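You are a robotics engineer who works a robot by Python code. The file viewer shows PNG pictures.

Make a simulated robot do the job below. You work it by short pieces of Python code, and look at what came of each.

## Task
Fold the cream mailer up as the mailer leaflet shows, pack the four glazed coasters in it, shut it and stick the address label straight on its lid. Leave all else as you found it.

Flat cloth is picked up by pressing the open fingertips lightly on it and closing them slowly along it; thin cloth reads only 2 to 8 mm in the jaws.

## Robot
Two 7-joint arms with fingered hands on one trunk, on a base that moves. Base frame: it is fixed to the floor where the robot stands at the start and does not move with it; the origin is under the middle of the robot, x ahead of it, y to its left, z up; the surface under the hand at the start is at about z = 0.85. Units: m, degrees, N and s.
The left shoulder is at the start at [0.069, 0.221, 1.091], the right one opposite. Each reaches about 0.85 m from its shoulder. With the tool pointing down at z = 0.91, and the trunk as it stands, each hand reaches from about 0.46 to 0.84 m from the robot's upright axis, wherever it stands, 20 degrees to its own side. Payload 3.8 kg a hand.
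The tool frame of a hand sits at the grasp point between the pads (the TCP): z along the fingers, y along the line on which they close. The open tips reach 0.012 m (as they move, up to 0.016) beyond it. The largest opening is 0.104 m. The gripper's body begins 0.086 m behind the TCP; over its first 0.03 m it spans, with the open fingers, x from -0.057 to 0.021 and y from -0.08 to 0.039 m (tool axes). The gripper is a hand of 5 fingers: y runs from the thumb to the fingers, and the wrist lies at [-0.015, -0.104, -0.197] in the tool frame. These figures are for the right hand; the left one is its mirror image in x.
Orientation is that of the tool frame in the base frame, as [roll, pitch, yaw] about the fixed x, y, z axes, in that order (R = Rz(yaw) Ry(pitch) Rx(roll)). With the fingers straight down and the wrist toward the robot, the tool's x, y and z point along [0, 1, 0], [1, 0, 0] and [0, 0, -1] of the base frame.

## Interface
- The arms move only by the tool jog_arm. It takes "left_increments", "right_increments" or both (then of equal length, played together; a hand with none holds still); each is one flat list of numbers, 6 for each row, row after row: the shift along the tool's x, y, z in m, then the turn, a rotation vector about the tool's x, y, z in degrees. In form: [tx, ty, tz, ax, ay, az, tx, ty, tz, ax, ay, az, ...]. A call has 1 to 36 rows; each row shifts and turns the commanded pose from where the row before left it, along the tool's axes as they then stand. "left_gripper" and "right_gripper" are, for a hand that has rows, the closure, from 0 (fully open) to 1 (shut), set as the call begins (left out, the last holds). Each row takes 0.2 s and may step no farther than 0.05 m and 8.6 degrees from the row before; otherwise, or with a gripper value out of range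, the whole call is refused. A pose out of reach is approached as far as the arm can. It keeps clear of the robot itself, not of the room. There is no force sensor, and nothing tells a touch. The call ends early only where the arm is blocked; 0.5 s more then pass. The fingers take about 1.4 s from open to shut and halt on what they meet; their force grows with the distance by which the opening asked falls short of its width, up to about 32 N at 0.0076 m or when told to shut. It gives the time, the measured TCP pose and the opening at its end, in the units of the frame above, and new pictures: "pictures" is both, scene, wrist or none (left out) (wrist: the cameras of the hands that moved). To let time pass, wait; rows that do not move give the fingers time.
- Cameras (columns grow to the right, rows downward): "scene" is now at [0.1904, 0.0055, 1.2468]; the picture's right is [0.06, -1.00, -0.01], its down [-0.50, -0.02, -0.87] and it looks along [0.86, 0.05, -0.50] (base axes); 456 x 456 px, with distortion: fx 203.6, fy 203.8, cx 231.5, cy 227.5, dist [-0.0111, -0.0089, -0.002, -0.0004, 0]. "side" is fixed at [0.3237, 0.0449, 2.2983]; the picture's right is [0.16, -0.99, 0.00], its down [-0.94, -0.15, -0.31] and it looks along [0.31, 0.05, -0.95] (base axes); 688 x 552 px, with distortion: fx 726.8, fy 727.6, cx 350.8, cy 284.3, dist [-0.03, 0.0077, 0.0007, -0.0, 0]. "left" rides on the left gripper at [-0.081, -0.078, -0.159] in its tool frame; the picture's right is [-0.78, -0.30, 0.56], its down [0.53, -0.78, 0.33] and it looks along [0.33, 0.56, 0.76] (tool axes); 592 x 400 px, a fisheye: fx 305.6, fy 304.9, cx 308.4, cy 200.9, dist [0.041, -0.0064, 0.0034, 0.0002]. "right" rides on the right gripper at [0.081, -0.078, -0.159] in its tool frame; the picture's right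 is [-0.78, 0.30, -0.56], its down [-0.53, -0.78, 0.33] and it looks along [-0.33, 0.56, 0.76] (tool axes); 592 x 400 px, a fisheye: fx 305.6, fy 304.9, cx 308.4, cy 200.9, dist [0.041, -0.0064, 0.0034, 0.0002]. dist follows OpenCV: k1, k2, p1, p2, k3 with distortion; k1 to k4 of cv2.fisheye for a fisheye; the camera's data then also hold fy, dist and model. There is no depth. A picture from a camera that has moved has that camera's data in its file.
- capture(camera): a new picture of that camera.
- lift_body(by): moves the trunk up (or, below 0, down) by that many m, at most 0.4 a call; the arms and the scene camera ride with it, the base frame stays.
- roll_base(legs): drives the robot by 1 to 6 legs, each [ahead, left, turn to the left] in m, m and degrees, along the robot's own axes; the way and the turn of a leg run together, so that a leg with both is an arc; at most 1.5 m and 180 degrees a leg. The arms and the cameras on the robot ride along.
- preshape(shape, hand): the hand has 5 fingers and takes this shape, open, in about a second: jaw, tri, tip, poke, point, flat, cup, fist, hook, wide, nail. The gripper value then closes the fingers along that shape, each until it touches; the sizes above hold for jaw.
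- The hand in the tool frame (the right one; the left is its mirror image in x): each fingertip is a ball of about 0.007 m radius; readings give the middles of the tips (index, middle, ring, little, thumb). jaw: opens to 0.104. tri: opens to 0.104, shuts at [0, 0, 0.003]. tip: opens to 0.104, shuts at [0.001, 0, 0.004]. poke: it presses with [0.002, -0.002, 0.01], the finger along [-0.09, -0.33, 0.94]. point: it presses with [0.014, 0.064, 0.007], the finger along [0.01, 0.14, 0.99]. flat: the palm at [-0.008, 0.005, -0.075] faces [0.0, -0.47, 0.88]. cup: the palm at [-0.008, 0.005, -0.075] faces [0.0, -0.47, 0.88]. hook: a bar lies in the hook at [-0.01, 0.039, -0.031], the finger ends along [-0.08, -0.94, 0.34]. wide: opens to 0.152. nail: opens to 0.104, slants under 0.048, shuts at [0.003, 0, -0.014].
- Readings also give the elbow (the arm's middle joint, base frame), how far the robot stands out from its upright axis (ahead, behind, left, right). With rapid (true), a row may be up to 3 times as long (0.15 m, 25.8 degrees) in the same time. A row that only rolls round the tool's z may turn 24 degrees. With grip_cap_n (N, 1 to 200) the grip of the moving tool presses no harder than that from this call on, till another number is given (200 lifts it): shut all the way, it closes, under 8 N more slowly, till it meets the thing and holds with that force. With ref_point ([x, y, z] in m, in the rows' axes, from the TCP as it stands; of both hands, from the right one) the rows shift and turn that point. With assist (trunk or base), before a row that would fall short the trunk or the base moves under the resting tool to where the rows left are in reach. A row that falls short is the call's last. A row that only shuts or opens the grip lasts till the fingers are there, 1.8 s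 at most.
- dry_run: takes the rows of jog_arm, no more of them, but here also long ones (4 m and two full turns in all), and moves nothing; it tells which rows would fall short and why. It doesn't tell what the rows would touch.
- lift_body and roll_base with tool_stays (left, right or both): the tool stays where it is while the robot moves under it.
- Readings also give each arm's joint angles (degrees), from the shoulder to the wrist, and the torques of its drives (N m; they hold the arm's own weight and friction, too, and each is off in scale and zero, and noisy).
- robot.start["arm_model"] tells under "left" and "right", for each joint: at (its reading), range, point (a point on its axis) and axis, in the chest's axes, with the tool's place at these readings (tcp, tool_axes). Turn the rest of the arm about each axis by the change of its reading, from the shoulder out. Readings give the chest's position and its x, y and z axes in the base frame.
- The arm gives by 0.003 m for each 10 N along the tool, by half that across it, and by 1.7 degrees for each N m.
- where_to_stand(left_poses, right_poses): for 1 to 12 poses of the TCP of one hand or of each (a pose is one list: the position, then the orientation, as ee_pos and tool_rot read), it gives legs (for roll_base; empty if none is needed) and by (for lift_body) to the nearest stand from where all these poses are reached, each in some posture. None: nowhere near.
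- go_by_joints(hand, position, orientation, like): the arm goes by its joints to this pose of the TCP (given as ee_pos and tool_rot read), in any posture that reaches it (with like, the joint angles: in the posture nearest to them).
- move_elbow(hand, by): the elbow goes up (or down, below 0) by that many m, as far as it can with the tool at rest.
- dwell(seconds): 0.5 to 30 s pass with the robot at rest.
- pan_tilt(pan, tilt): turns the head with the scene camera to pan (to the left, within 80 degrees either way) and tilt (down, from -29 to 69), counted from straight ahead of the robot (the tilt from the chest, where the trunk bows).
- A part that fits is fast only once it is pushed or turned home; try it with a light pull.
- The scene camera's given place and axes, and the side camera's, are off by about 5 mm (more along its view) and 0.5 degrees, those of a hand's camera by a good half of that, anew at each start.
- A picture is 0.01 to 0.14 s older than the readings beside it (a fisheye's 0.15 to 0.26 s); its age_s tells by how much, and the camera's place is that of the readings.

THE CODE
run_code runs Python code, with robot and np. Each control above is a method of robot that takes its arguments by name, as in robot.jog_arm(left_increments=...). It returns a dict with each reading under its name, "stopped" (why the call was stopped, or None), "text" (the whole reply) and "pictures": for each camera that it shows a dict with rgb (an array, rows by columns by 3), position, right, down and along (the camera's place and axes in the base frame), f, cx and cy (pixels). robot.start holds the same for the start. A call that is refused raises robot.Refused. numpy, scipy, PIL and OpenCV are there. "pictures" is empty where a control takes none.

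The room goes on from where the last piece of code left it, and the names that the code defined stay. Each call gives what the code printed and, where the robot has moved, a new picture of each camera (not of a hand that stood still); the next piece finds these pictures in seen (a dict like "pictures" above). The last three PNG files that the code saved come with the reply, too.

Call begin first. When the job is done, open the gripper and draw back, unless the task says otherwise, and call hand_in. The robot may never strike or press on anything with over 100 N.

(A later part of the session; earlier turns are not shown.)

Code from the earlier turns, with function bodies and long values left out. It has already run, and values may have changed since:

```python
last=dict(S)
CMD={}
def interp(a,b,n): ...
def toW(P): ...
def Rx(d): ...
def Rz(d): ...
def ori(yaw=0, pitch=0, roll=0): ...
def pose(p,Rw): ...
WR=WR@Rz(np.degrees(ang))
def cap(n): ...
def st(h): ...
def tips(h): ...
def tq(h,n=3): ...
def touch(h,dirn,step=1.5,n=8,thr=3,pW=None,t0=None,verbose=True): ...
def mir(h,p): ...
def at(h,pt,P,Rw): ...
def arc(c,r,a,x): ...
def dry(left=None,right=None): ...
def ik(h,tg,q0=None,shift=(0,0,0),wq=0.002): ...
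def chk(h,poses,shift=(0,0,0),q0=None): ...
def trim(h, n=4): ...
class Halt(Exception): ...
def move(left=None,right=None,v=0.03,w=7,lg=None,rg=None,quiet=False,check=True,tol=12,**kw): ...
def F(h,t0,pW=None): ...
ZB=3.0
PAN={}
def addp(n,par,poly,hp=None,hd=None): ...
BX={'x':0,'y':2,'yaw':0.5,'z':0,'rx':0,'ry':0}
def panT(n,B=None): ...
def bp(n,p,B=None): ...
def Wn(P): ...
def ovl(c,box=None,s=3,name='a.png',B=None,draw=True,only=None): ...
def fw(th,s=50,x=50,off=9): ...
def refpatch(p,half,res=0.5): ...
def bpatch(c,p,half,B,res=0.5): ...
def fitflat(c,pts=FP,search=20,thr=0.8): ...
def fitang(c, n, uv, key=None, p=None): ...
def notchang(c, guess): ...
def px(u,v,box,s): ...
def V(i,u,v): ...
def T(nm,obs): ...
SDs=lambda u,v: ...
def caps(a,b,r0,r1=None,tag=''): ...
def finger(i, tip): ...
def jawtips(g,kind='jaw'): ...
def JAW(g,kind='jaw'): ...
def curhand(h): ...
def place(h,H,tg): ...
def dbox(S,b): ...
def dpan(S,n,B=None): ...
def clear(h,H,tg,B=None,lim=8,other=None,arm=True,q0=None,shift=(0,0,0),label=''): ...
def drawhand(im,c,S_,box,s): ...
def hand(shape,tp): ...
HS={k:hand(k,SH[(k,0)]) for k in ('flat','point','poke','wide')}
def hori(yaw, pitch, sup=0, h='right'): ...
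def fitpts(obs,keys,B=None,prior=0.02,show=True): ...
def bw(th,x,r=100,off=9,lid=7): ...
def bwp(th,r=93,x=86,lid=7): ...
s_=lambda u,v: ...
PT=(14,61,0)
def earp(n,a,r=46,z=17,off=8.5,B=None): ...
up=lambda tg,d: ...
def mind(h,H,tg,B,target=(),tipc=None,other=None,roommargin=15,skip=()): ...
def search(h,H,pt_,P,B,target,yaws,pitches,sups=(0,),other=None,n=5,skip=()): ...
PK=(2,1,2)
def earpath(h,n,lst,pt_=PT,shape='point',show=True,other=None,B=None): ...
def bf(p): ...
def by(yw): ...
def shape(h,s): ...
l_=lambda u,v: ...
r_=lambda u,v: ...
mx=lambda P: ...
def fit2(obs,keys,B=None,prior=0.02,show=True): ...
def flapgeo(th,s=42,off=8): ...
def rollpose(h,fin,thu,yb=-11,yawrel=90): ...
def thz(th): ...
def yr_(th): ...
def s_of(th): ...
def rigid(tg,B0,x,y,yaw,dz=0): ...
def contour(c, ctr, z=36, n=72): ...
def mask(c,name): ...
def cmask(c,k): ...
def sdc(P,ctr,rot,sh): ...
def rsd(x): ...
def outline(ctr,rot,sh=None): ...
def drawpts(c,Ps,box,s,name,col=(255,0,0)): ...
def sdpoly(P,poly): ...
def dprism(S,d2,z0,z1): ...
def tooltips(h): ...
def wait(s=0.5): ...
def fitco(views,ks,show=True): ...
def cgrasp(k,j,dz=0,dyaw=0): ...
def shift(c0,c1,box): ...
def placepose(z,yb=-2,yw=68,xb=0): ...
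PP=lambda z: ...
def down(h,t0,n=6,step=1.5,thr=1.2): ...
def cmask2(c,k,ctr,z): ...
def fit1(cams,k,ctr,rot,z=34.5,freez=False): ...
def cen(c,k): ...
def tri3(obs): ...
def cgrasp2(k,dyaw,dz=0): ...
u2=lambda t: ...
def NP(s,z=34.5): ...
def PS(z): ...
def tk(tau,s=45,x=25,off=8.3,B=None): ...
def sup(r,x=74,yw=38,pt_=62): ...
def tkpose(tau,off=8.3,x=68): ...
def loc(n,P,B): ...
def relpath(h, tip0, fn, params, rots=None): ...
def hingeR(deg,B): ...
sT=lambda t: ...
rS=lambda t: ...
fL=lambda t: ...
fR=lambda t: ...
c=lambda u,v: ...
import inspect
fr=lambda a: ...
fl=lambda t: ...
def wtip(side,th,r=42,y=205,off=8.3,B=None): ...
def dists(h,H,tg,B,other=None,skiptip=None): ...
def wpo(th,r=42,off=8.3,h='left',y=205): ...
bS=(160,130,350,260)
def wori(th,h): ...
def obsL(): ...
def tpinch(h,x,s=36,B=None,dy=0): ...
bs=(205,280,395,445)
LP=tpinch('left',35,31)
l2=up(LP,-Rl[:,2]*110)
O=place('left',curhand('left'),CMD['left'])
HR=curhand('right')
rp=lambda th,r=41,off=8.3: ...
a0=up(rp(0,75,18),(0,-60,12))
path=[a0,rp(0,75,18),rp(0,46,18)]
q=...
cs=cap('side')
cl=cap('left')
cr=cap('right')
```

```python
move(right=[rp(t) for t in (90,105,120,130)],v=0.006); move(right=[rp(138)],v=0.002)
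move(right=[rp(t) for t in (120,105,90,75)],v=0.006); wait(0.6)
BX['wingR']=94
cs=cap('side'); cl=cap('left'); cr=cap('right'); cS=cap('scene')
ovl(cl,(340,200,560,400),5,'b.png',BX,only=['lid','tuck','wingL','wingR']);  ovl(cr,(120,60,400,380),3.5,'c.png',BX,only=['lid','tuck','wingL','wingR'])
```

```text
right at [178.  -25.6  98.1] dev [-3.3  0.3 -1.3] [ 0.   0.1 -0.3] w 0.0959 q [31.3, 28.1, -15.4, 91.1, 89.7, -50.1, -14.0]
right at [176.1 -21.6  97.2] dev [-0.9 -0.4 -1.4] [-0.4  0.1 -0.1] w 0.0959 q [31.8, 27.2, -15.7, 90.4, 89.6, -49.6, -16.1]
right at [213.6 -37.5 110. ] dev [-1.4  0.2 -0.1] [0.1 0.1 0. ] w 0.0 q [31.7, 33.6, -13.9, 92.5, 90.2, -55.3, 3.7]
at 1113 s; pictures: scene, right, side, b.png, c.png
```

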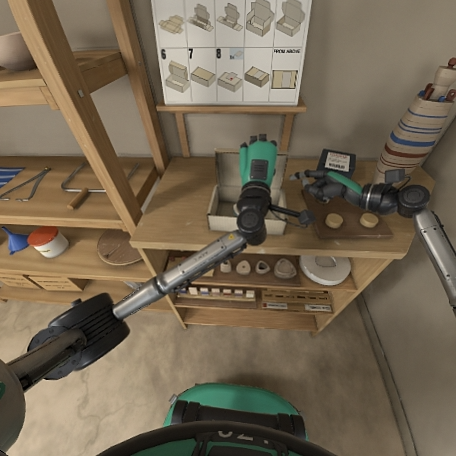

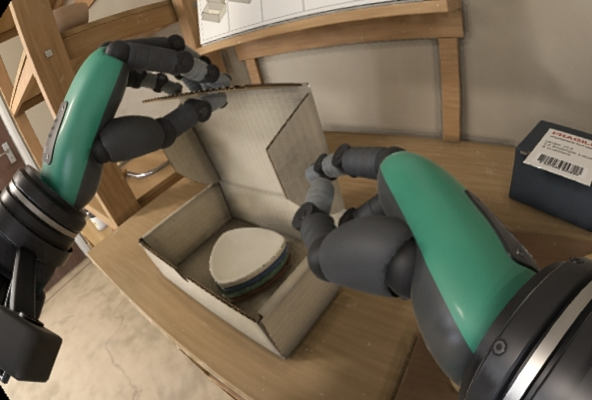

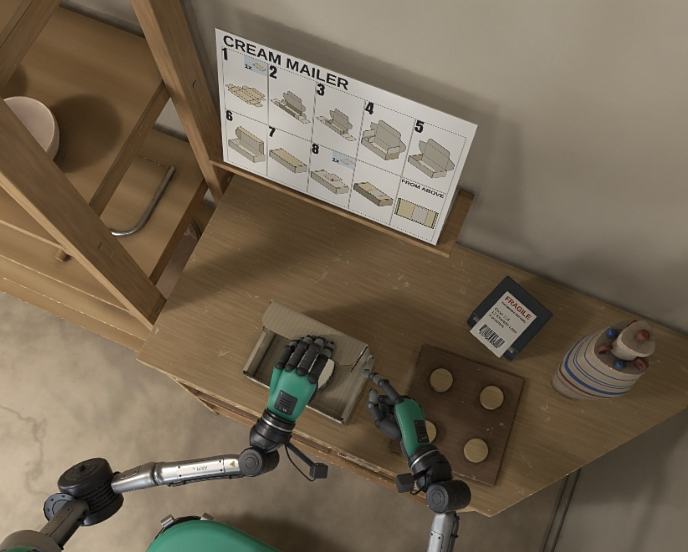

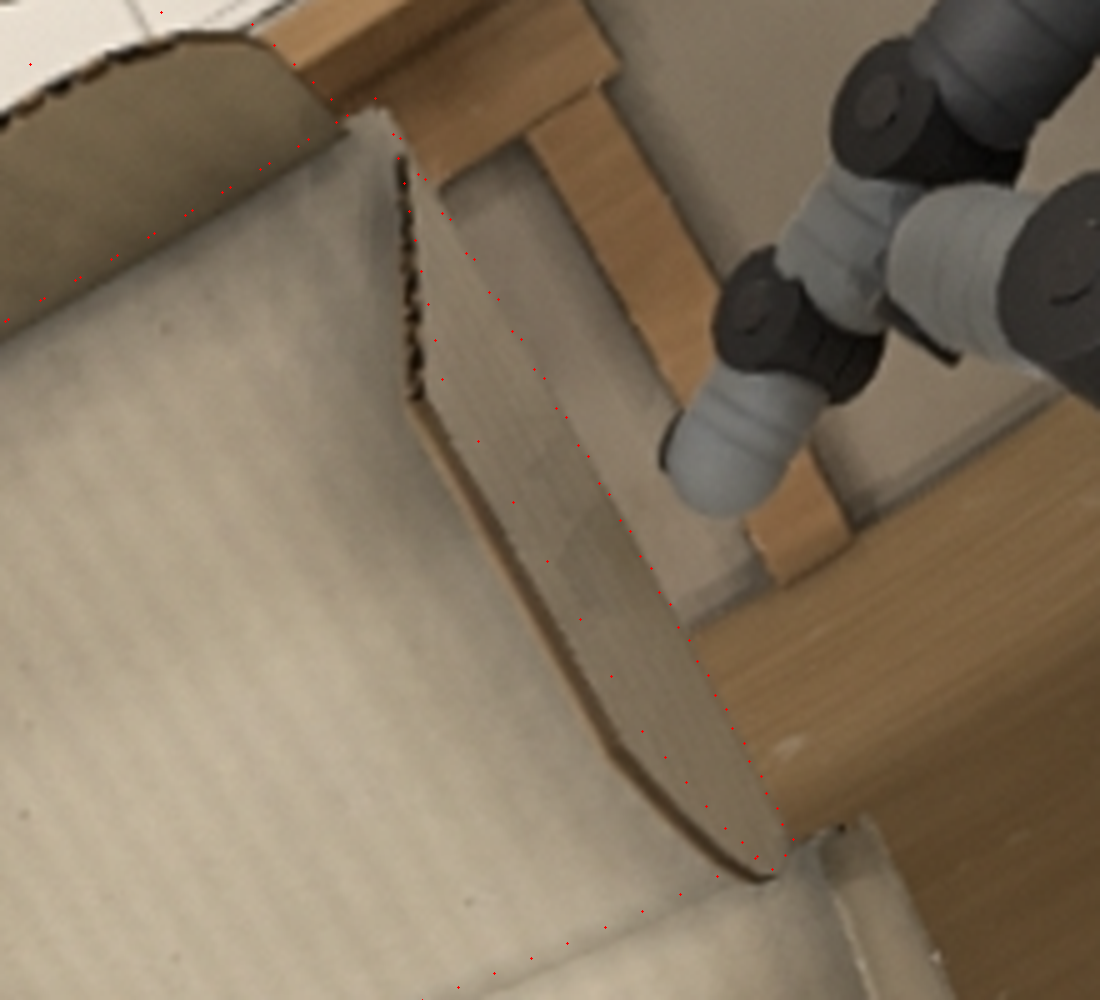

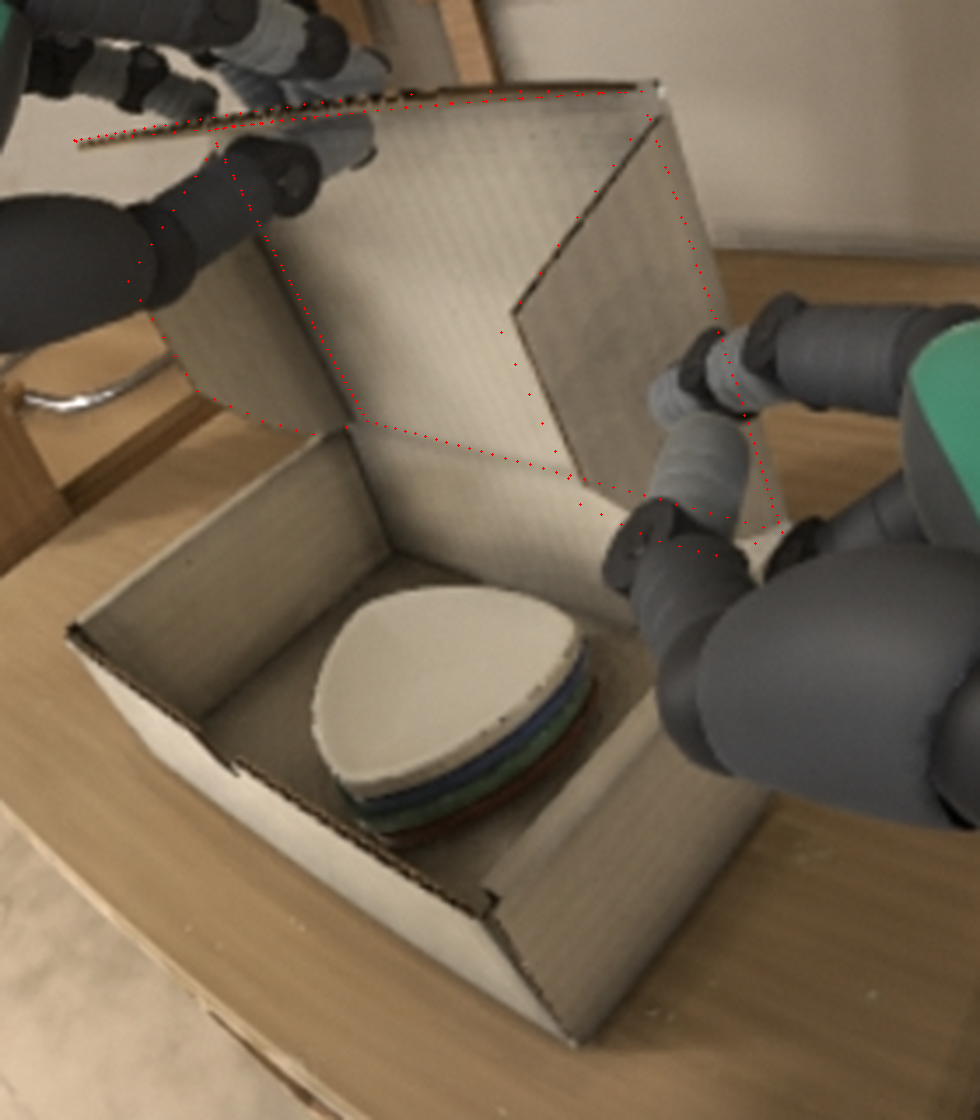

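```python
BX.update(wingR=97,y=-3.5,yaw=-2,lid=10.5,tuck=65)
move(right=[up(CMD['right'],(35,-15,10)),up(CMD['right'],(70,-40,70))],v=0.015)
move(left=[CMD['left']]*3,lg=0.6,check=False); wait(0.6)
Rl=WR.T@CMD['left'][1]
move(left=[up(CMD['left'],-Rl[:,2]*75)],v=0.015)
def LT(B,u,v,x=0): return bp('lid',np.array([x,129.5+u,v],float),B)     # u along the lid from the hinge, v toward its inner side
def Bo(op,tau=65): return dict(BX,lid=180-BX['back']-op,tuck=tau)          # op: degrees open
def fpose(op,r,pitch,g,off=8.3,x=0):
    t=jawtips(g); return at('right',(0,t[1][1],t[1][2]),LT(Bo(op),r,-off,x),ori(BX['yaw'],pitch))
q=[30,20,-50,100,-10,-90,-75]
for op,r,pt_,g in [(82,121,0,.15),(70,114,0,.15),(55,104,0,.15),(45,98,0,.15),(36,92,0,.15),(36,85,0,.37),(30,66,8,.37),(18,66,20,.37),(8,105,20,.15),(0,115,25,.15)]:
    q=clear('right',JAW(g),fpose(op,r,pt_,g),Bo(op,65 if r>80 and op>30 else 101 if op>10 else 90),lim=8,q0=q,label='%d'%op)
O=place('right',JAW(.37),fpose(30,66,8,.37))
for lean in (0,15,30):
  for pt_ in (0,15):
    for dx in (0,-30):
        R_=Rz(BX['yaw'])@Rx(-lean)@ori(-90,pt_); tg=at('left',(3,0,3),bf((dx,77,35)),R_)
        clear('left',JAW(0.2),tg,Bo(30,101),lim=4,other=O,q0=[60,20,-50,60,-20,-60,0],label='bs %d %d %d'%(lean,pt_,dx))
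```

```text
right at [282.3 -77.9 180.8] dev [-2.7 -0.2  0.7] [ 0.3 -0.1 -0.1] w 0.0 q [27.7, 44.9, -3.3, 101.1, 99.2, -61.6, 8.6]
left at [112.8  12.6 205.9] dev [-1.5 -1.1  1.1] [-0.2  0.1 -0.2] w 0.0416 q [41.0, 11.8, -52.9, 99.3, -64.3, -53.3, 79.7]
left at [112.4 -57.1 228.9] dev [0.3 0.6 1. ] [-0.2  0.1 -0.2] w 0.0416 q [35.2, 14.5, -54.9, 114.8, -62.9, -59.8, 70.2]
82 r [79, 5, 191] q[61, -22, -13, 78, -18, -100, 18] lid/i -2; tuck/i 0
70 r [78, -17, 180] q[55, -22, -16, 85, -19, -102, 18] lid/i -2; tuck/i 5
55 r [77, -39, 160] q[49, -21, -18, 91, -20, -103, 18] lid/i -1
45 r [77, -49, 145] q[46, -21, -20, 94, -20, -103, 19] lid/i -1
36 r [77, -55, 131] q[43, -20, -21, 96, -20, -102, 19] lid/i -1
36 r [77, -38, 127] q[45, -20, -20, 92, -20, -99, 19] lid/i -0; tuck/t -5
30 r [78, -27, 105] q[39, -17, -23, 95, -22, -90, 22] lid/i -0; tuck/t 0
18 r [78, -33, 84] q[29, -11, -30, 103, -27, -77, 28] front/t 2; lid/i -0; tuck/t 0
8 r [76, -87, 75] q[20, -9, -35, 113, -31, -80, 29] lid/i -0
0 r [75, -98, 56] q[15, -5, -38, 115, -35, -73, 34] lid/m -0; tuck/i 7
bs 0 0 0 l [81, 76, 38] IK FAIL 19 8 q[85, -7, -29, 11, 63, -74, -84] back/i -6; lid/i -6; OTHER cam/fore -2
bs 0 0 -30 l [52, 77, 38] IK FAIL 17 7 q[85, -4, -29, 11, 64, -76, -86] back/i -6; lid/i -6; OTHER cam/fore 17
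bs 0 15 0 l [81, 76, 38] IK FAIL 19 8 q[82, -3, -31, 11, 82, -74, -91] back/i -6; lid/i -5; OTHER m/palm 26
bs 0 15 -30 l [51, 78, 38] IK FAIL 18 8 q[82, 1, -38, 11, 89, -75, -93] back/i -6; lid/i -5; wingL/t 0
bs 15 0 0 l [82, 77, 37] IK FAIL 38 16 q[85, -6, -33, 11, 69, -77, -77] back/i -2; lid/i 1; OTHER cam/fore 4
bs 15 0 -30 l [52, 78, 37] IK FAIL 37 16 q[85, -3, -41, 11, 77, -79, -79] back/i -2; lid/i 1; OTHER cam/fore 24
bs 15 15 0 l [81, 77, 37] IK FAIL 35 15 q[82, -2, -30, 11, 80, -76, -81] back/i 0; lid/i 2
bs 15 15 -30 l [51, 78, 37] IK FAIL 34 15 q[82, 0, -29, 11, 80, -79, -82] back/i 0; lid/i 2
bs 30 0 0 l [82, 78, 36] IK FAIL 56 24 q[85, -4, -45, 11, 84, -80, -69] LEDGE/wrist 4; back/i -2; OTHER cam/fore 15
bs 30 0 -30 l [52, 79, 36] IK FAIL 55 24 q[85, -1, -45, 11, 84, -82, -71] LEDGE/wrist 3; back/i -2; OTHER cam/fore 32
bs 30 15 0 l [81, 78, 36] IK FAIL 50 22 q[81, -1, -32, 11, 84, -78, -71] back/t -2
bs 30 15 -30 l [51, 79, 36] IK FAIL 50 22 q[82, 1, -34, 11, 86, -80, -72] back/t -2
at 1120 s; pictures: scene, right, left, side
```

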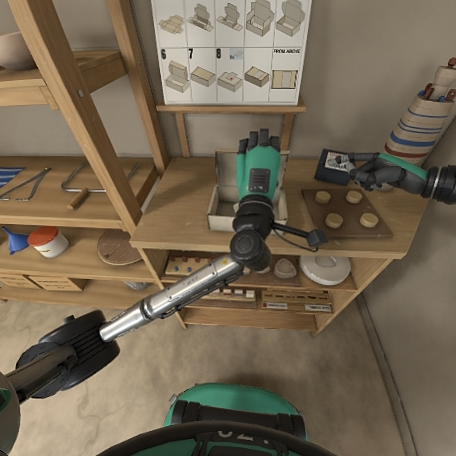

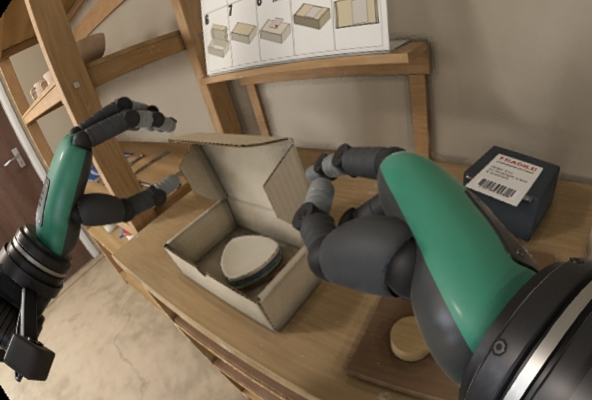

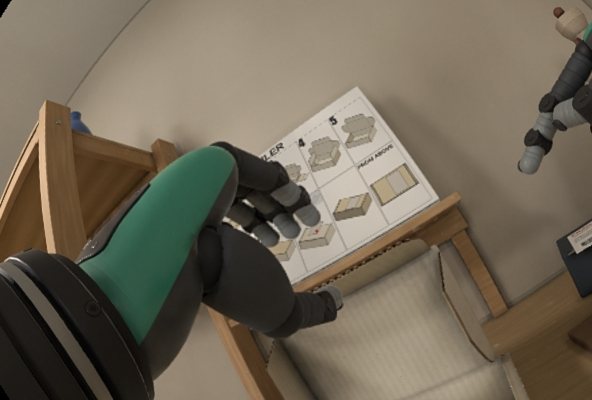

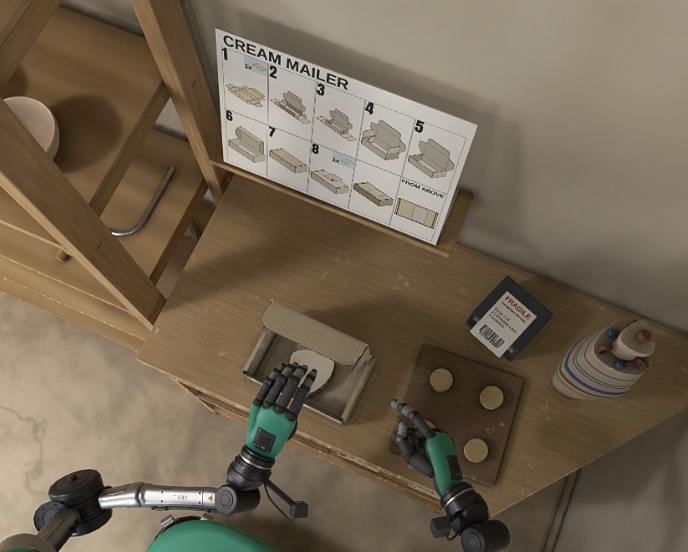

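```python
print(last['text'][-900:] if 'text' in last else last.keys())
for sh in ((0,60,0),(0,90,0),(40,70,0),(0,80,40)):
    print('shift',sh)
    q=[50,20,-50,100,10,-90,-15]
    for op,r,pt_,g in [(82,121,0,.15),(45,98,0,.15),(36,85,0,.37),(18,66,20,.37),(0,115,25,.15)]:
        q=clear('right',JAW(g),fpose(op,r,pt_,g),Bo(op,65 if r>80 and op>30 else 101 if op>10 else 90),lim=-9,q0=q,label='%d'%op,shift=sh)
    for yw,lean,pt_,dx in ((-90,15,15,-10),(-90,15,30,-10),(-85,10,25,-10)):
        R_=Rz(BX['yaw'])@Rx(-lean)@ori(yw,pt_); tg=at('left',(3,0,3),bf((dx,78,38)),R_)
        clear('left',JAW(0.5),tg,Bo(30,101),lim=4,other=O,q0=[60,20,-50,60,80,-60,-80],label='bs %d %d %d'%(lean,pt_,dx),shift=sh)
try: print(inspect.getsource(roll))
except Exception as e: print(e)
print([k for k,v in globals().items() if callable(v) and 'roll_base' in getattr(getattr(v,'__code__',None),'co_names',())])
```

```text
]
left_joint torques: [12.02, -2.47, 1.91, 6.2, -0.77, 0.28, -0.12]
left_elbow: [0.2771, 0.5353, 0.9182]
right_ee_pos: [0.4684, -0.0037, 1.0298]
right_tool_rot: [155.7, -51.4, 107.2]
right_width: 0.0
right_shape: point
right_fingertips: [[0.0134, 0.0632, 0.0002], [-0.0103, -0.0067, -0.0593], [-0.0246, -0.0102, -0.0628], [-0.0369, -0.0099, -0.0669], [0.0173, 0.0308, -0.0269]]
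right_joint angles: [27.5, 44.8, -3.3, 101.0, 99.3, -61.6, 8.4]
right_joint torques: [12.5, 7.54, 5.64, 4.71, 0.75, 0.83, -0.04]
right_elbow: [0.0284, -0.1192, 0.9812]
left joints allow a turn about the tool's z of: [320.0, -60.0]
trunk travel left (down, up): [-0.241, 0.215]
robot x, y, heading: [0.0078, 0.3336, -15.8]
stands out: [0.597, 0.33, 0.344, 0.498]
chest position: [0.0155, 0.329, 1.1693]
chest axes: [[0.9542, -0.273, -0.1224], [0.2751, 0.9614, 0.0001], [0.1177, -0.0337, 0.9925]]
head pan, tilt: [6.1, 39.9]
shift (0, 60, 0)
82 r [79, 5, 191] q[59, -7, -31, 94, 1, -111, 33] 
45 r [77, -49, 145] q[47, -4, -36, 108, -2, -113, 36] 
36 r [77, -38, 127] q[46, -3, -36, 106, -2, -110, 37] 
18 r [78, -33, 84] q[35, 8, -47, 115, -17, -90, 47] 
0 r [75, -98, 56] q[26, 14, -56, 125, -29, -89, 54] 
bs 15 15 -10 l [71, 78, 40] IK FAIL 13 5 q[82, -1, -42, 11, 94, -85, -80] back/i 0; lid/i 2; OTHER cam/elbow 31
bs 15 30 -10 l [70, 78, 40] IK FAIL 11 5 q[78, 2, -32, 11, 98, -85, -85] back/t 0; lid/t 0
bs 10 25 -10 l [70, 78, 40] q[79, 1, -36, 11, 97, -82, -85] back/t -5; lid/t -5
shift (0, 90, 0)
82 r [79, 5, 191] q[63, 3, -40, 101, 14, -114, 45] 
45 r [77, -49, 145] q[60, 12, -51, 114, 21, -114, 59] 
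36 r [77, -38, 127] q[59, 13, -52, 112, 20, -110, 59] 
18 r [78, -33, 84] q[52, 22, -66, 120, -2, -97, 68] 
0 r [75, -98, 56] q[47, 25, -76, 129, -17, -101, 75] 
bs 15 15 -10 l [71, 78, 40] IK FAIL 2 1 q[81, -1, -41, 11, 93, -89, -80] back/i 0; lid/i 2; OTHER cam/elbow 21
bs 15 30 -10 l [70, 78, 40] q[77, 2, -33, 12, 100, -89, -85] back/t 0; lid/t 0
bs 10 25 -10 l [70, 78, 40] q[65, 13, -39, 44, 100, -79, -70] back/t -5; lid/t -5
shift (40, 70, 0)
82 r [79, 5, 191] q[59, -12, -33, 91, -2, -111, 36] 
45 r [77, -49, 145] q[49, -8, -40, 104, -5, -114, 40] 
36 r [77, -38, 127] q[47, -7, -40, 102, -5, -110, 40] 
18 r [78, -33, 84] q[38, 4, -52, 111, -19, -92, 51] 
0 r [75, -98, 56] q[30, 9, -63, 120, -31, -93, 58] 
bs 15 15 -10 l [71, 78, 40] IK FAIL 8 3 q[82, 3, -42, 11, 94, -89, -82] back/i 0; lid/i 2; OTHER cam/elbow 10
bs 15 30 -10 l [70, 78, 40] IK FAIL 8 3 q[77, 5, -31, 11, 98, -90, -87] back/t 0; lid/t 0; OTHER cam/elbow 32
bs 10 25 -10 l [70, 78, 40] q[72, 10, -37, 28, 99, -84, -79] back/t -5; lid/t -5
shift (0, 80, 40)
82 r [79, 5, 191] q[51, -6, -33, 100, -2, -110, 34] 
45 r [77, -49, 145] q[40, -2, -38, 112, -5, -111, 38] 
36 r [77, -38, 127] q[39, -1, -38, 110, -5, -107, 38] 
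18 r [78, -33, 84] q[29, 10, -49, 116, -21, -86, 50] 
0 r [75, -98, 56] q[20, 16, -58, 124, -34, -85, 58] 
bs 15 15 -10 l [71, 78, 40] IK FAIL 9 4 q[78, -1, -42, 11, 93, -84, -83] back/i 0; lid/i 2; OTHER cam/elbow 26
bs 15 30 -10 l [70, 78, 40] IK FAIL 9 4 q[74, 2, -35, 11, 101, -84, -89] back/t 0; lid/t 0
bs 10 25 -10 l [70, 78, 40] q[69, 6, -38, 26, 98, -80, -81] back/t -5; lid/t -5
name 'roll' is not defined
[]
at 1120 s; pictures: none, as the robot has not moved
```

```python
keep=dict(BX)
for bx_ in (dict(x=50,y=0,yaw=24),dict(x=60,y=0,yaw=20)):
    BX.update(bx_); print(bx_, np.round(bp('floor',PAN['floor'][1],BX)[:,:2]).tolist())
    q=[60,20,-50,100,20,-90,-15]
    for op,r,pt_,g in [(82,121,0,.15),(45,98,0,.15),(36,85,0,.37),(18,66,20,.37),(0,115,25,.15)]:
        q=clear('right',JAW(g),fpose(op,r,pt_,g),Bo(op,65 if r>80 and op>30 else 101 if op>10 else 90),lim=-9,q0=q,label='%d'%op)
    O=place('right',JAW(.37),fpose(30,66,8,.37))
    for yw,lean,pt_,dx in ((-90,15,15,-10),(-90,20,15,-10),(-90,15,25,-10),(-90,20,25,-20)):
        R_=Rz(BX['yaw'])@Rx(-lean)@ori(yw,pt_); tg=at('left',(3,0,3),bf((dx,78,38)),R_)
        clear('left',JAW(0.5),tg,Bo(30,101),lim=4,other=O,q0=[60,20,-50,60,80,-60,-80],label='bs %d %d %d'%(lean,pt_,dx))
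        print('   ',[np.round(loc('floor',t,BX)).tolist() for t in toW(tg[0])+mir('left',jawtips(0.5))@R_.T])
BX.update(keep)
```

```text
{'x': 50, 'y': 0, 'yaw': 24} [[-22.0, -105.0], [176.0, -16.0], [122.0, 105.0], [-76.0, 16.0]]
82 r [46, 8, 191] q[71, -3, -34, 74, 26, -92, 15] 
45 r [69, -42, 145] q[58, 4, -35, 93, 25, -95, 19] 
36 r [64, -32, 127] q[58, 4, -36, 90, 24, -92, 18] 
18 r [62, -27, 84] q[41, 12, -38, 103, 13, -67, 21] 
0 r [88, -86, 56] q[26, 20, -37, 118, 6, -61, 25] 
bs 15 15 -10 l [7, 70, 40] IK FAIL 4 2 q[82, 6, -42, 11, 96, -72, -69] back/i 0; lid/i 2
    [[22.0, 77.0, 43.0], [23.0, 94.0, 39.0], [22.0, 110.0, 38.0], [18.0, 129.0, 49.0], [-42.0, 79.0, 26.0]]
bs 20 15 -10 l [7, 70, 40] IK FAIL 9 4 q[81, 6, -42, 11, 97, -73, -66] back/i 1
    [[22.0, 78.0, 43.0], [23.0, 94.0, 37.0], [22.0, 111.0, 35.0], [18.0, 130.0, 44.0], [-42.0, 78.0, 26.0]]
bs 15 25 -10 l [7, 70, 40] q[78, 8, -33, 12, 99, -72, -74] back/t 1; lid/t 2
    [[20.0, 79.0, 49.0], [21.0, 95.0, 44.0], [19.0, 112.0, 43.0], [13.0, 130.0, 53.0], [-41.0, 77.0, 21.0]]
bs 20 25 -20 l [-3, 66, 40] IK FAIL 4 2 q[78, 9, -35, 11, 102, -73, -72] back/t 0
    [[10.0, 80.0, 49.0], [11.0, 96.0, 43.0], [9.0, 112.0, 40.0], [3.0, 131.0, 48.0], [-51.0, 76.0, 21.0]]
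{'x': 60, 'y': 0, 'yaw': 20} [[-19.0, -99.0], [185.0, -25.0], [139.0, 99.0], [-65.0, 25.0]]
82 r [57, 8, 191] q[70, -2, -34, 76, 24, -93, 18] 
45 r [76, -43, 145] q[58, 5, -35, 94, 23, -97, 22] 
36 r [72, -33, 127] q[57, 4, -36, 91, 22, -93, 21] 
18 r [70, -28, 84] q[41, 12, -39, 104, 9, -69, 26] 
0 r [92, -89, 56] q[26, 21, -39, 119, 1, -64, 31] 
bs 15 15 -10 l [22, 73, 40] IK FAIL 10 4 q[82, 4, -40, 11, 93, -72, -70] back/i 0; lid/i 2
    [[22.0, 77.0, 43.0], [23.0, 94.0, 39.0], [22.0, 110.0, 38.0], [18.0, 129.0, 49.0], [-42.0, 79.0, 26.0]]
bs 20 15 -10 l [22, 73, 40] IK FAIL 15 6 q[81, 4, -37, 11, 91, -74, -67] back/i 1
    [[22.0, 78.0, 43.0], [23.0, 94.0, 37.0], [22.0, 111.0, 35.0], [18.0, 130.0, 44.0], [-42.0, 78.0, 26.0]]
bs 15 25 -10 l [22, 73, 40] IK FAIL 6 3 q[79, 6, -34, 11, 99, -72, -76] back/t 1; lid/t 2
    [[20.0, 79.0, 49.0], [21.0, 95.0, 44.0], [19.0, 112.0, 43.0], [13.0, 130.0, 53.0], [-41.0, 77.0, 21.0]]
bs 20 25 -20 l [12, 70, 40] IK FAIL 9 4 q[78, 7, -34, 11, 99, -74, -73] back/t 0
    [[10.0, 80.0, 49.0], [11.0, 96.0, 43.0], [9.0, 112.0, 40.0], [3.0, 131.0, 48.0], [-51.0, 76.0, 21.0]]
at 1120 s; pictures: none, as the robot has not moved
```

```python
XT=-45
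Os=[place('right',JAW(g),fpose(op,r,pt_,g,x=XT)) for op,r,pt_,g in [(45,98,0,.15),(30,66,8,.37),(18,66,20,.37),(0,115,25,.15)]]
O=(np.vstack([o[0] for o in Os]),sum([o[1] for o in Os],[]))
P=bf((-92,77,38)); res=[]
for yw in range(-70,-15,10):
    for pt_ in (-10,5,20,35):
        for sp in (30,50,70,90):
            tg=at('left',PT,P,hori(by(yw),pt_,sp,'left')); d=dists('left',HS['point'],tg,Bo(30,101),O,P)
            w=min(d.pop(k)[0] for k in ('back','sideL','earBL','brL','inL','lid','floor','wingL')); k=min(d,key=lambda k:d[k][0])
            if w>0 and d[k][0]>10:
                q,e,ea,pt=ik('left',tg,[30,30,0,100,70,-60,40]); print(yw,pt_,sp,round(w),k,round(d[k][0]),'oth',round(d['other'][0]),'post',round(d['post'][0]),'e',round(e),np.round(q))
```

```text
-70 -10 50 2 table 28 oth 71 post 60 e 24 [ 85.   9. -38.  11.  76. -86. -32.]
-70 -10 70 5 rack 24 oth 71 post 48 e 27 [ 83.  11. -39.  11.  85. -88. -16.]
-70 5 30 5 rack 23 oth 74 post 25 e 16 [ 82.  10. -31.  11.  79. -81. -58.]
-60 -10 70 2 post 17 oth 64 post 17 e 13 [ 81.  11. -31.  11.  79. -87. -10.]
at 1120 s; pictures: none, as the robot has not moved
```

```python
XT=-30
Os=[place('right',JAW(g),fpose(op,r,pt_,g,x=XT)) for op,r,pt_,g in [(82,121,0,.15),(45,98,0,.15),(30,66,8,.37),(18,66,20,.37),(0,115,25,.15)]]
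O=(np.vstack([o[0] for o in Os]),sum([o[1] for o in Os],[]))
print(PK, np.round(loc('floor',bp('brL',np.array([-175,0,0.]),BX),BX),1), ZB, np.round(bp('brL',np.array([-175,0,0.]),BX),1))
P=bf((-105.5,-20,73))
for sh,tp in (('poke',PK),('point',PT)):
  for yw in (-70,-55,-40):
    for pt_ in (15,30,45):
        for sp in (0,20,40):
            tg=at('left',tp,P,hori(by(yw),pt_,sp,'left')); d=dists('left',HS[sh],tg,Bo(18,101),O,P)
            w=min(d.pop(k)[0] for k in ('back','sideL','earBL','earFL','brL','inL','floor')); l=min(d.pop(k)[0] for k in ('lid','wingL')); k=min(d,key=lambda k:d[k][0])
            if w>0 and l>2 and d[k][0]>15:
                q,e,ea,pt=ik('left',tg,[30,30,0,100,70,-60,40]); print(sh,yw,pt_,sp,round(w),round(l),k,round(d[k][0]),'oth',round(d['other'][0]),'post',round(d['post'][0]),'e',round(e),np.round(q))
```

```text
(2, 1, 2) [-105.5   -0.    63.5] 3.0 [-26.7   0.2  66.5]
poke -40 45 20 13 2 front 25 oth 39 post 37 e 0 [ 23.  17.  -2.  93.  85. -52. -42.]
point -40 15 20 13 8 other 19 oth 19 post 37 e 0 [ 30.  36. -15. 100.  71. -65.  -9.]
point -40 15 40 11 12 post 16 oth 45 post 16 e 0 [ 29.  31.  -9.  94.  78. -70.  -2.]
point -40 30 0 12 7 other 20 oth 20 post 73 e 0 [ 19.  39. -14. 107.  69. -43. -28.]
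point -40 30 20 12 11 front 22 oth 44 post 45 e 0 [ 20.  30.  -6.  99.  79. -55. -27.]
point -40 30 40 10 14 front 22 oth 52 post 25 e 0 [ 21.  23.  -1.  91.  86. -64. -21.]
point -40 45 0 10 10 front 19 oth 52 post 75 e 0 [ 10.  21.  -1. 101.  83. -42. -59.]
point -40 45 20 10 13 table 20 oth 52 post 50 e 0 [ 15.  15.   4.  93.  88. -56. -52.]
at 1120 s; pictures: none, as the robot has not moved
```

```python
Rp=hori(by(-40),26,18,'left')
PP=lambda dz=0,x=-105.8: at('left',PT,bf((x,-20,74.5+dz)),Rp)
for op in (82,60,45,30,18,8): clear('left',HS['point'],PP(),Bo(op,100),lim=12,other=O,label=str(op),q0=[20,30,-6,99,79,-55,-27])
la=up(l2,(-40,0,30)); lb=pose((-60,-100,250),Rp)
q=None; prev=CMD['left']
for p in [la,lb,PP(25)]:
    for t in interp(prev,p,3): q=clear('left',JAW(0.6) if p is not PP and toW(p[0])[2]>200 else HS['point'],t,BX,lim=20,q0=q,other=place('right',HR,CMD['right']))
    prev=p
move(left=[la,lb],v=0.02,w=6)
shape('left','point')
move(left=PP(20),v=0.015); trim('left')
cs=cap('side'); cl=cap('left'); cr=cap('right'); cS=cap('scene')
ovl(cs,bs,5,'a.png',BX); ovl(cl,(200,40,540,340),4,'b.png',BX); ovl(cS,bS,6,'c.png',BX)
```

```text
82 l [-68, -58, 45] q[22, 32, -8, 101, 75, -57, -22] earFL/i 6; sideL/i 0; brL/i -0; inL/i 0
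60 l [-68, -58, 45] q[22, 32, -8, 101, 75, -57, -22] earFL/i 6; sideL/i 0; brL/i -0; inL/i 0
45 l [-68, -58, 45] q[22, 32, -8, 101, 75, -57, -22] earFL/i 6; sideL/i 0; brL/i -0; inL/i 0; wingL/i 8
30 l [-68, -58, 45] q[22, 32, -8, 101, 75, -57, -22] earFL/i 6; sideL/i 0; brL/i -0; inL/i 0; wingL/i 6
18 l [-68, -58, 45] q[22, 32, -8, 101, 75, -57, -22] lid/i 10; earFL/i 6; sideL/i 0; brL/i -0; inL/i 0; wingL/i 4
8 l [-68, -58, 45] q[22, 32, -8, 101, 75, -57, -22] lid/i 2; earFL/i 6; sideL/i 0; brL/i -0; inL/i 0; wingL/i 2
 l [98, -69, 241] q[34, 17, -54, 119, -61, -61, 67] 
 l [85, -80, 255] q[34, 19, -53, 124, -58, -62, 65] 
 l [71, -91, 269] q[33, 21, -51, 128, -56, -63, 62] 
 l [27, -94, 262] q[38, 41, -39, 139, -9, -59, 56] 
 l [-16, -97, 256] q[44, 60, -28, 134, 43, -46, 43] 
 l [-60, -100, 250] q[45, 56, -17, 117, 87, -60, 9] 
 l [-63, -86, 190] q[38, 55, -19, 114, 85, -54, 2] 
 l [-65, -72, 130] q[32, 53, -21, 110, 85, -49, -6] 
 l [-68, -58, 70] q[29, 49, -23, 103, 86, -45, -15] 
left at [-59.4 -99.2 248.8] dev [ 0.6  0.8 -1.2] [-0.  -0.  -0.4] w 0.0416 q [51.1, 63.3, -26.7, 116.3, 92.7, -52.8, 8.4]
left at [-67.8 -55.9  66.1] dev [0.1 1.7 1.3] [-0.  -0.  -0.4] w 0.0962 q [35.2, 54.7, -33.0, 101.7, 92.8, -38.2, -16.6]
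left trim [-0.6  1.6  0.9] [ 0.1  0.1 -0.3]
at 1132 s; pictures: scene, left, side, a.png, b.png, c.png
```

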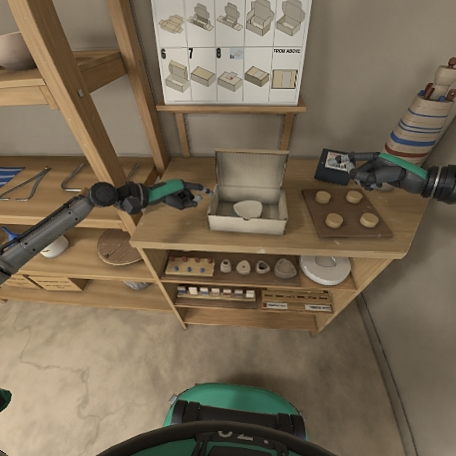

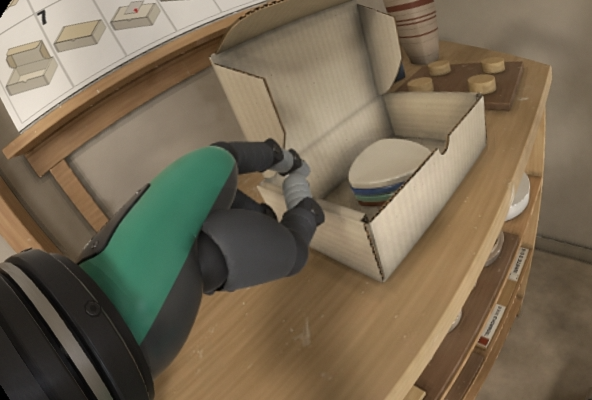

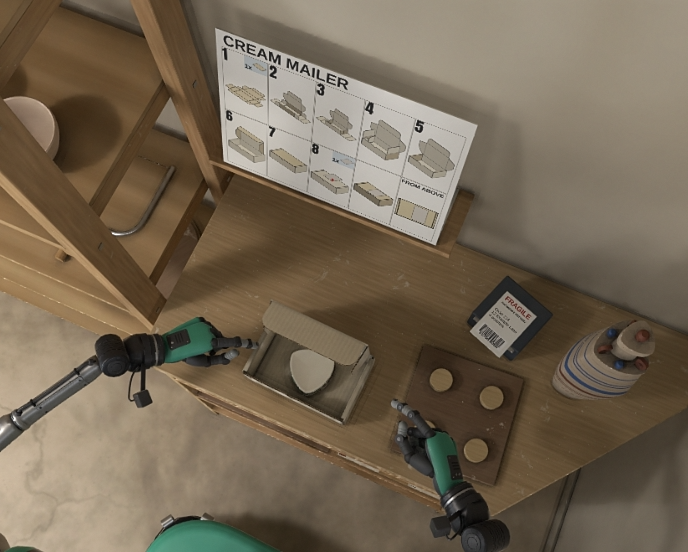

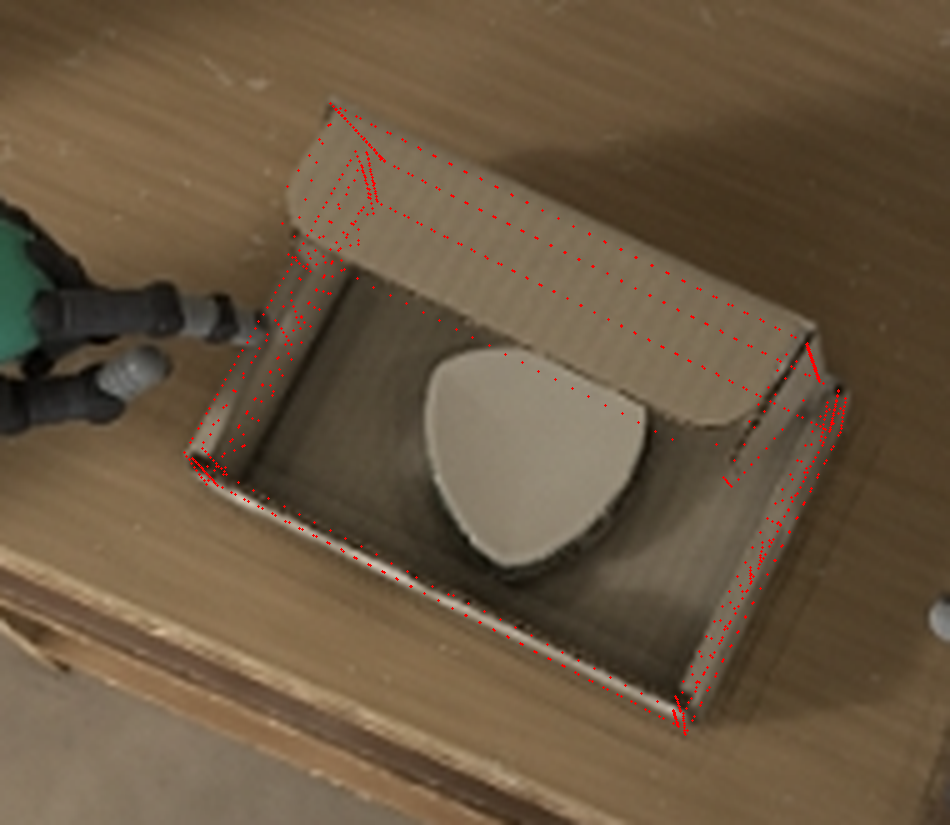

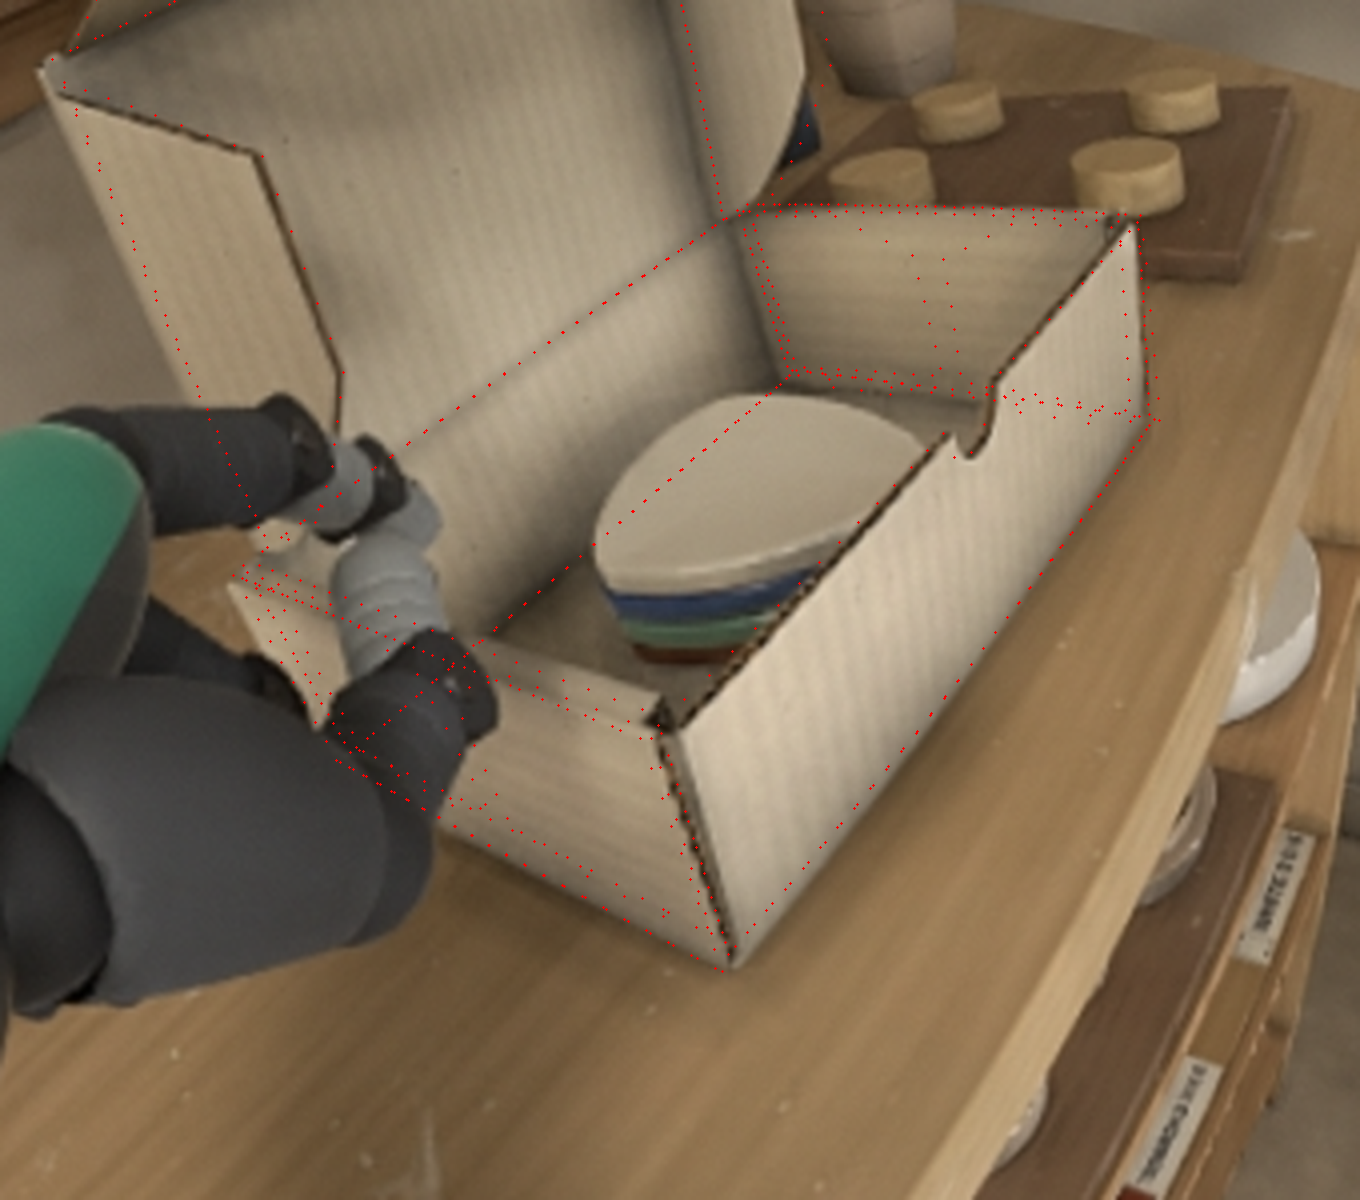

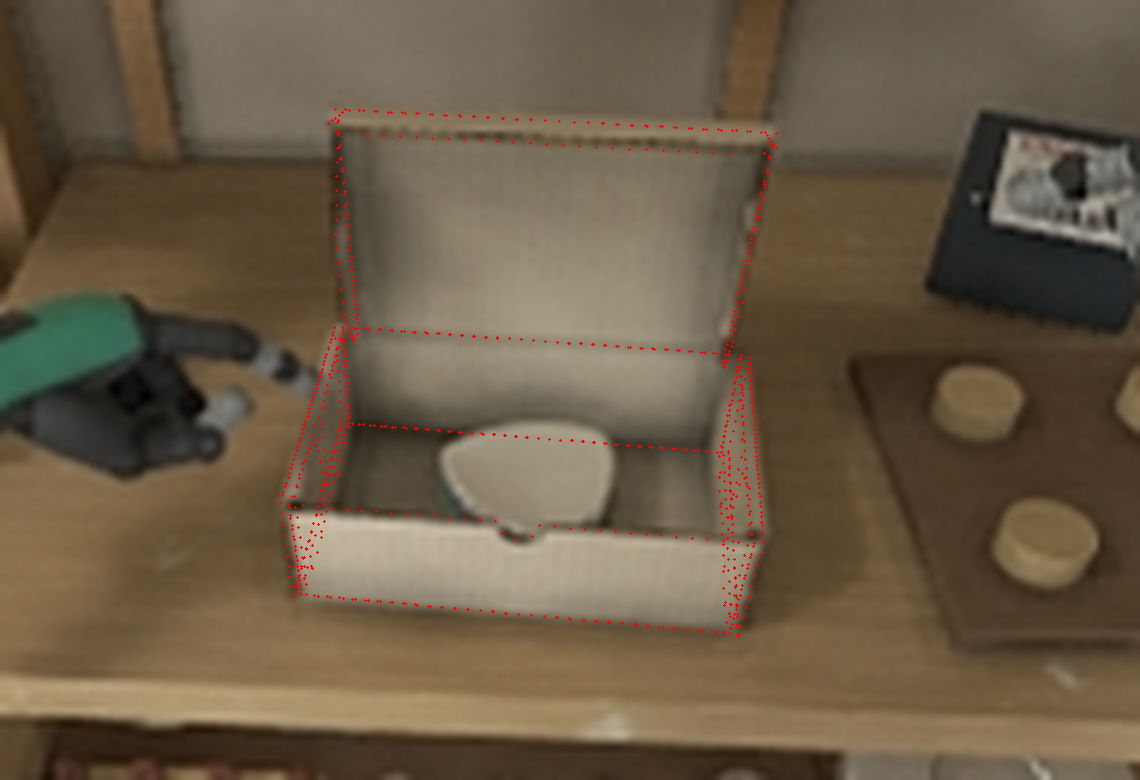

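```python
b4=(200,40)
obs=[(cs,'front',(-104.5,-129.5),px(197,470,bs,5)),(cs,'front',(104.5,-129.5),px(680,713,bs,5)),(cs,'lid',(-96.5,259),px(333,101,bs,5)),(cs,'lid',(96.5,259),px(813,326,bs,5)),
 (cl,'floor',(-108.5,-66.3),px(730,966,b4,4)),(cl,'front',(-104.5,-129.5),px(678,733,b4,4)),(cl,'front',(104.5,-129.5),px(1130,220,b4,4)),(cl,'lid',(-96.5,259),px(45,63,b4,4)),(cl,'wingL',(-150.5,234),px(257,153,b4,4)),(cl,'wingL',(-150.5,188),px(340,372,b4,4)),(cl,'wingR',(150.5,188),px(806,75,b4,4)),(cl,'lid',(96.5,129.5),px(725,217,b4,4)),
 (cS,'floor',(-108.5,-66.3),px(297,600,bS,6)),(cS,'floor',(108.5,-66.3),px(738,632,bS,6)),(cS,'front',(-104.5,-129.5),px(290,507,bS,6)),(cS,'front',(104.5,-129.5),px(757,540,bS,6)),(cS,'tuck',(0,317),px(550,138,bS,6)),(cs,'tuck',(0,317),px(500,332,bs,5))]
B=fit2(obs,['x','y','yaw','lid','front','back','tuck','wingL','wingR'],BX,prior=0.1)
BX.update(B)
move(left=PP(6),v=0.005)
t0L=tq('left'); tipL=lambda: tips('left')[0]
for i in range(10):
    move(left=up(CMD['left'],(0,0,-1.5)),v=0.002,quiet=True); f=F('left',t0L,tipL()); print(np.round(loc('floor',tipL(),BX)+[0,0,3],1),np.round(toW(CMD['left'][0]),1),f)
    if f[2]>8: break
cs=cap('side'); cS=cap('scene')
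ovl(cs,(225,320,295,390),12,'a.png',BX,only=['brL','lid']); ovl(cS,(185,170,245,230),14,'b.png',BX,only=['brL'])
```

```text
{'x': 79.1, 'y': -3.8, 'yaw': -0.9, 'lid': 11.1, 'front': 87.6, 'back': 85.5, 'tuck': 64.0, 'wingL': 96.3, 'wingR': 103.1}
[[-0.8, -0.6], [-0.2, -0.8], [-0.5, -0.4], [-0.2, 0.8], [0.0, 0.2], [-0.0, -2.4], [1.3, -0.1], [0.4, -0.3], [-0.1, 0.1], [-0.2, -0.6], [-0.3, -1.5], [-2.6, 1.1], [-0.1, -0.4], [0.6, -0.1], [0.2, 0.3], [0.2, 0.3], [-0.2, -0.5], [-1.0, 0.6]]
left at [-65.5 -61.7  51.1] dev [ 1.6 -1.7  0.3] [0.1 0.  0.3] w 0.0962 q [33.1, 54.8, -33.2, 102.4, 91.7, -36.2, -16.7]
[-103.5  -19.2   79.7] [-67.1 -60.   49.3] [ 0.4  0.1 -0.3]
[-103.2  -18.9   79.1] [-67.1 -60.   47.8] [ 0.4  0.3 -0.5]
[-104.1  -18.2   76.3] [-67.1 -60.   46.3] [-0.7 -0.5  0.1]
[-103.8  -17.8   75.3] [-67.1 -60.   44.8] [-0.7 -0.4 -0. ]
[-103.4  -19.2   73.7] [-67.1 -60.   43.3] [-0.3 -0.  -0.1]
[-103.3  -19.3   73.7] [-67.1 -60.   41.8] [-0.1 -0.1  0.3]
[-105.2  -17.3   72.8] [-67.1 -60.   40.3] [-0.8 -0.6  1.2]
[-104.8  -17.7   72.8] [-67.1 -60.   38.8] [-0.7 -0.6  2.2]
[-102.8  -17.7   70.8] [-67.1 -60.   37.3] [-1.  -0.7  3.5]
[-105.6  -16.9   70.7] [-67.1 -60.   35.8] [-0.6 -0.6  5. ]
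at 1139 s; pictures: scene, left, side, a.png, b.png
```

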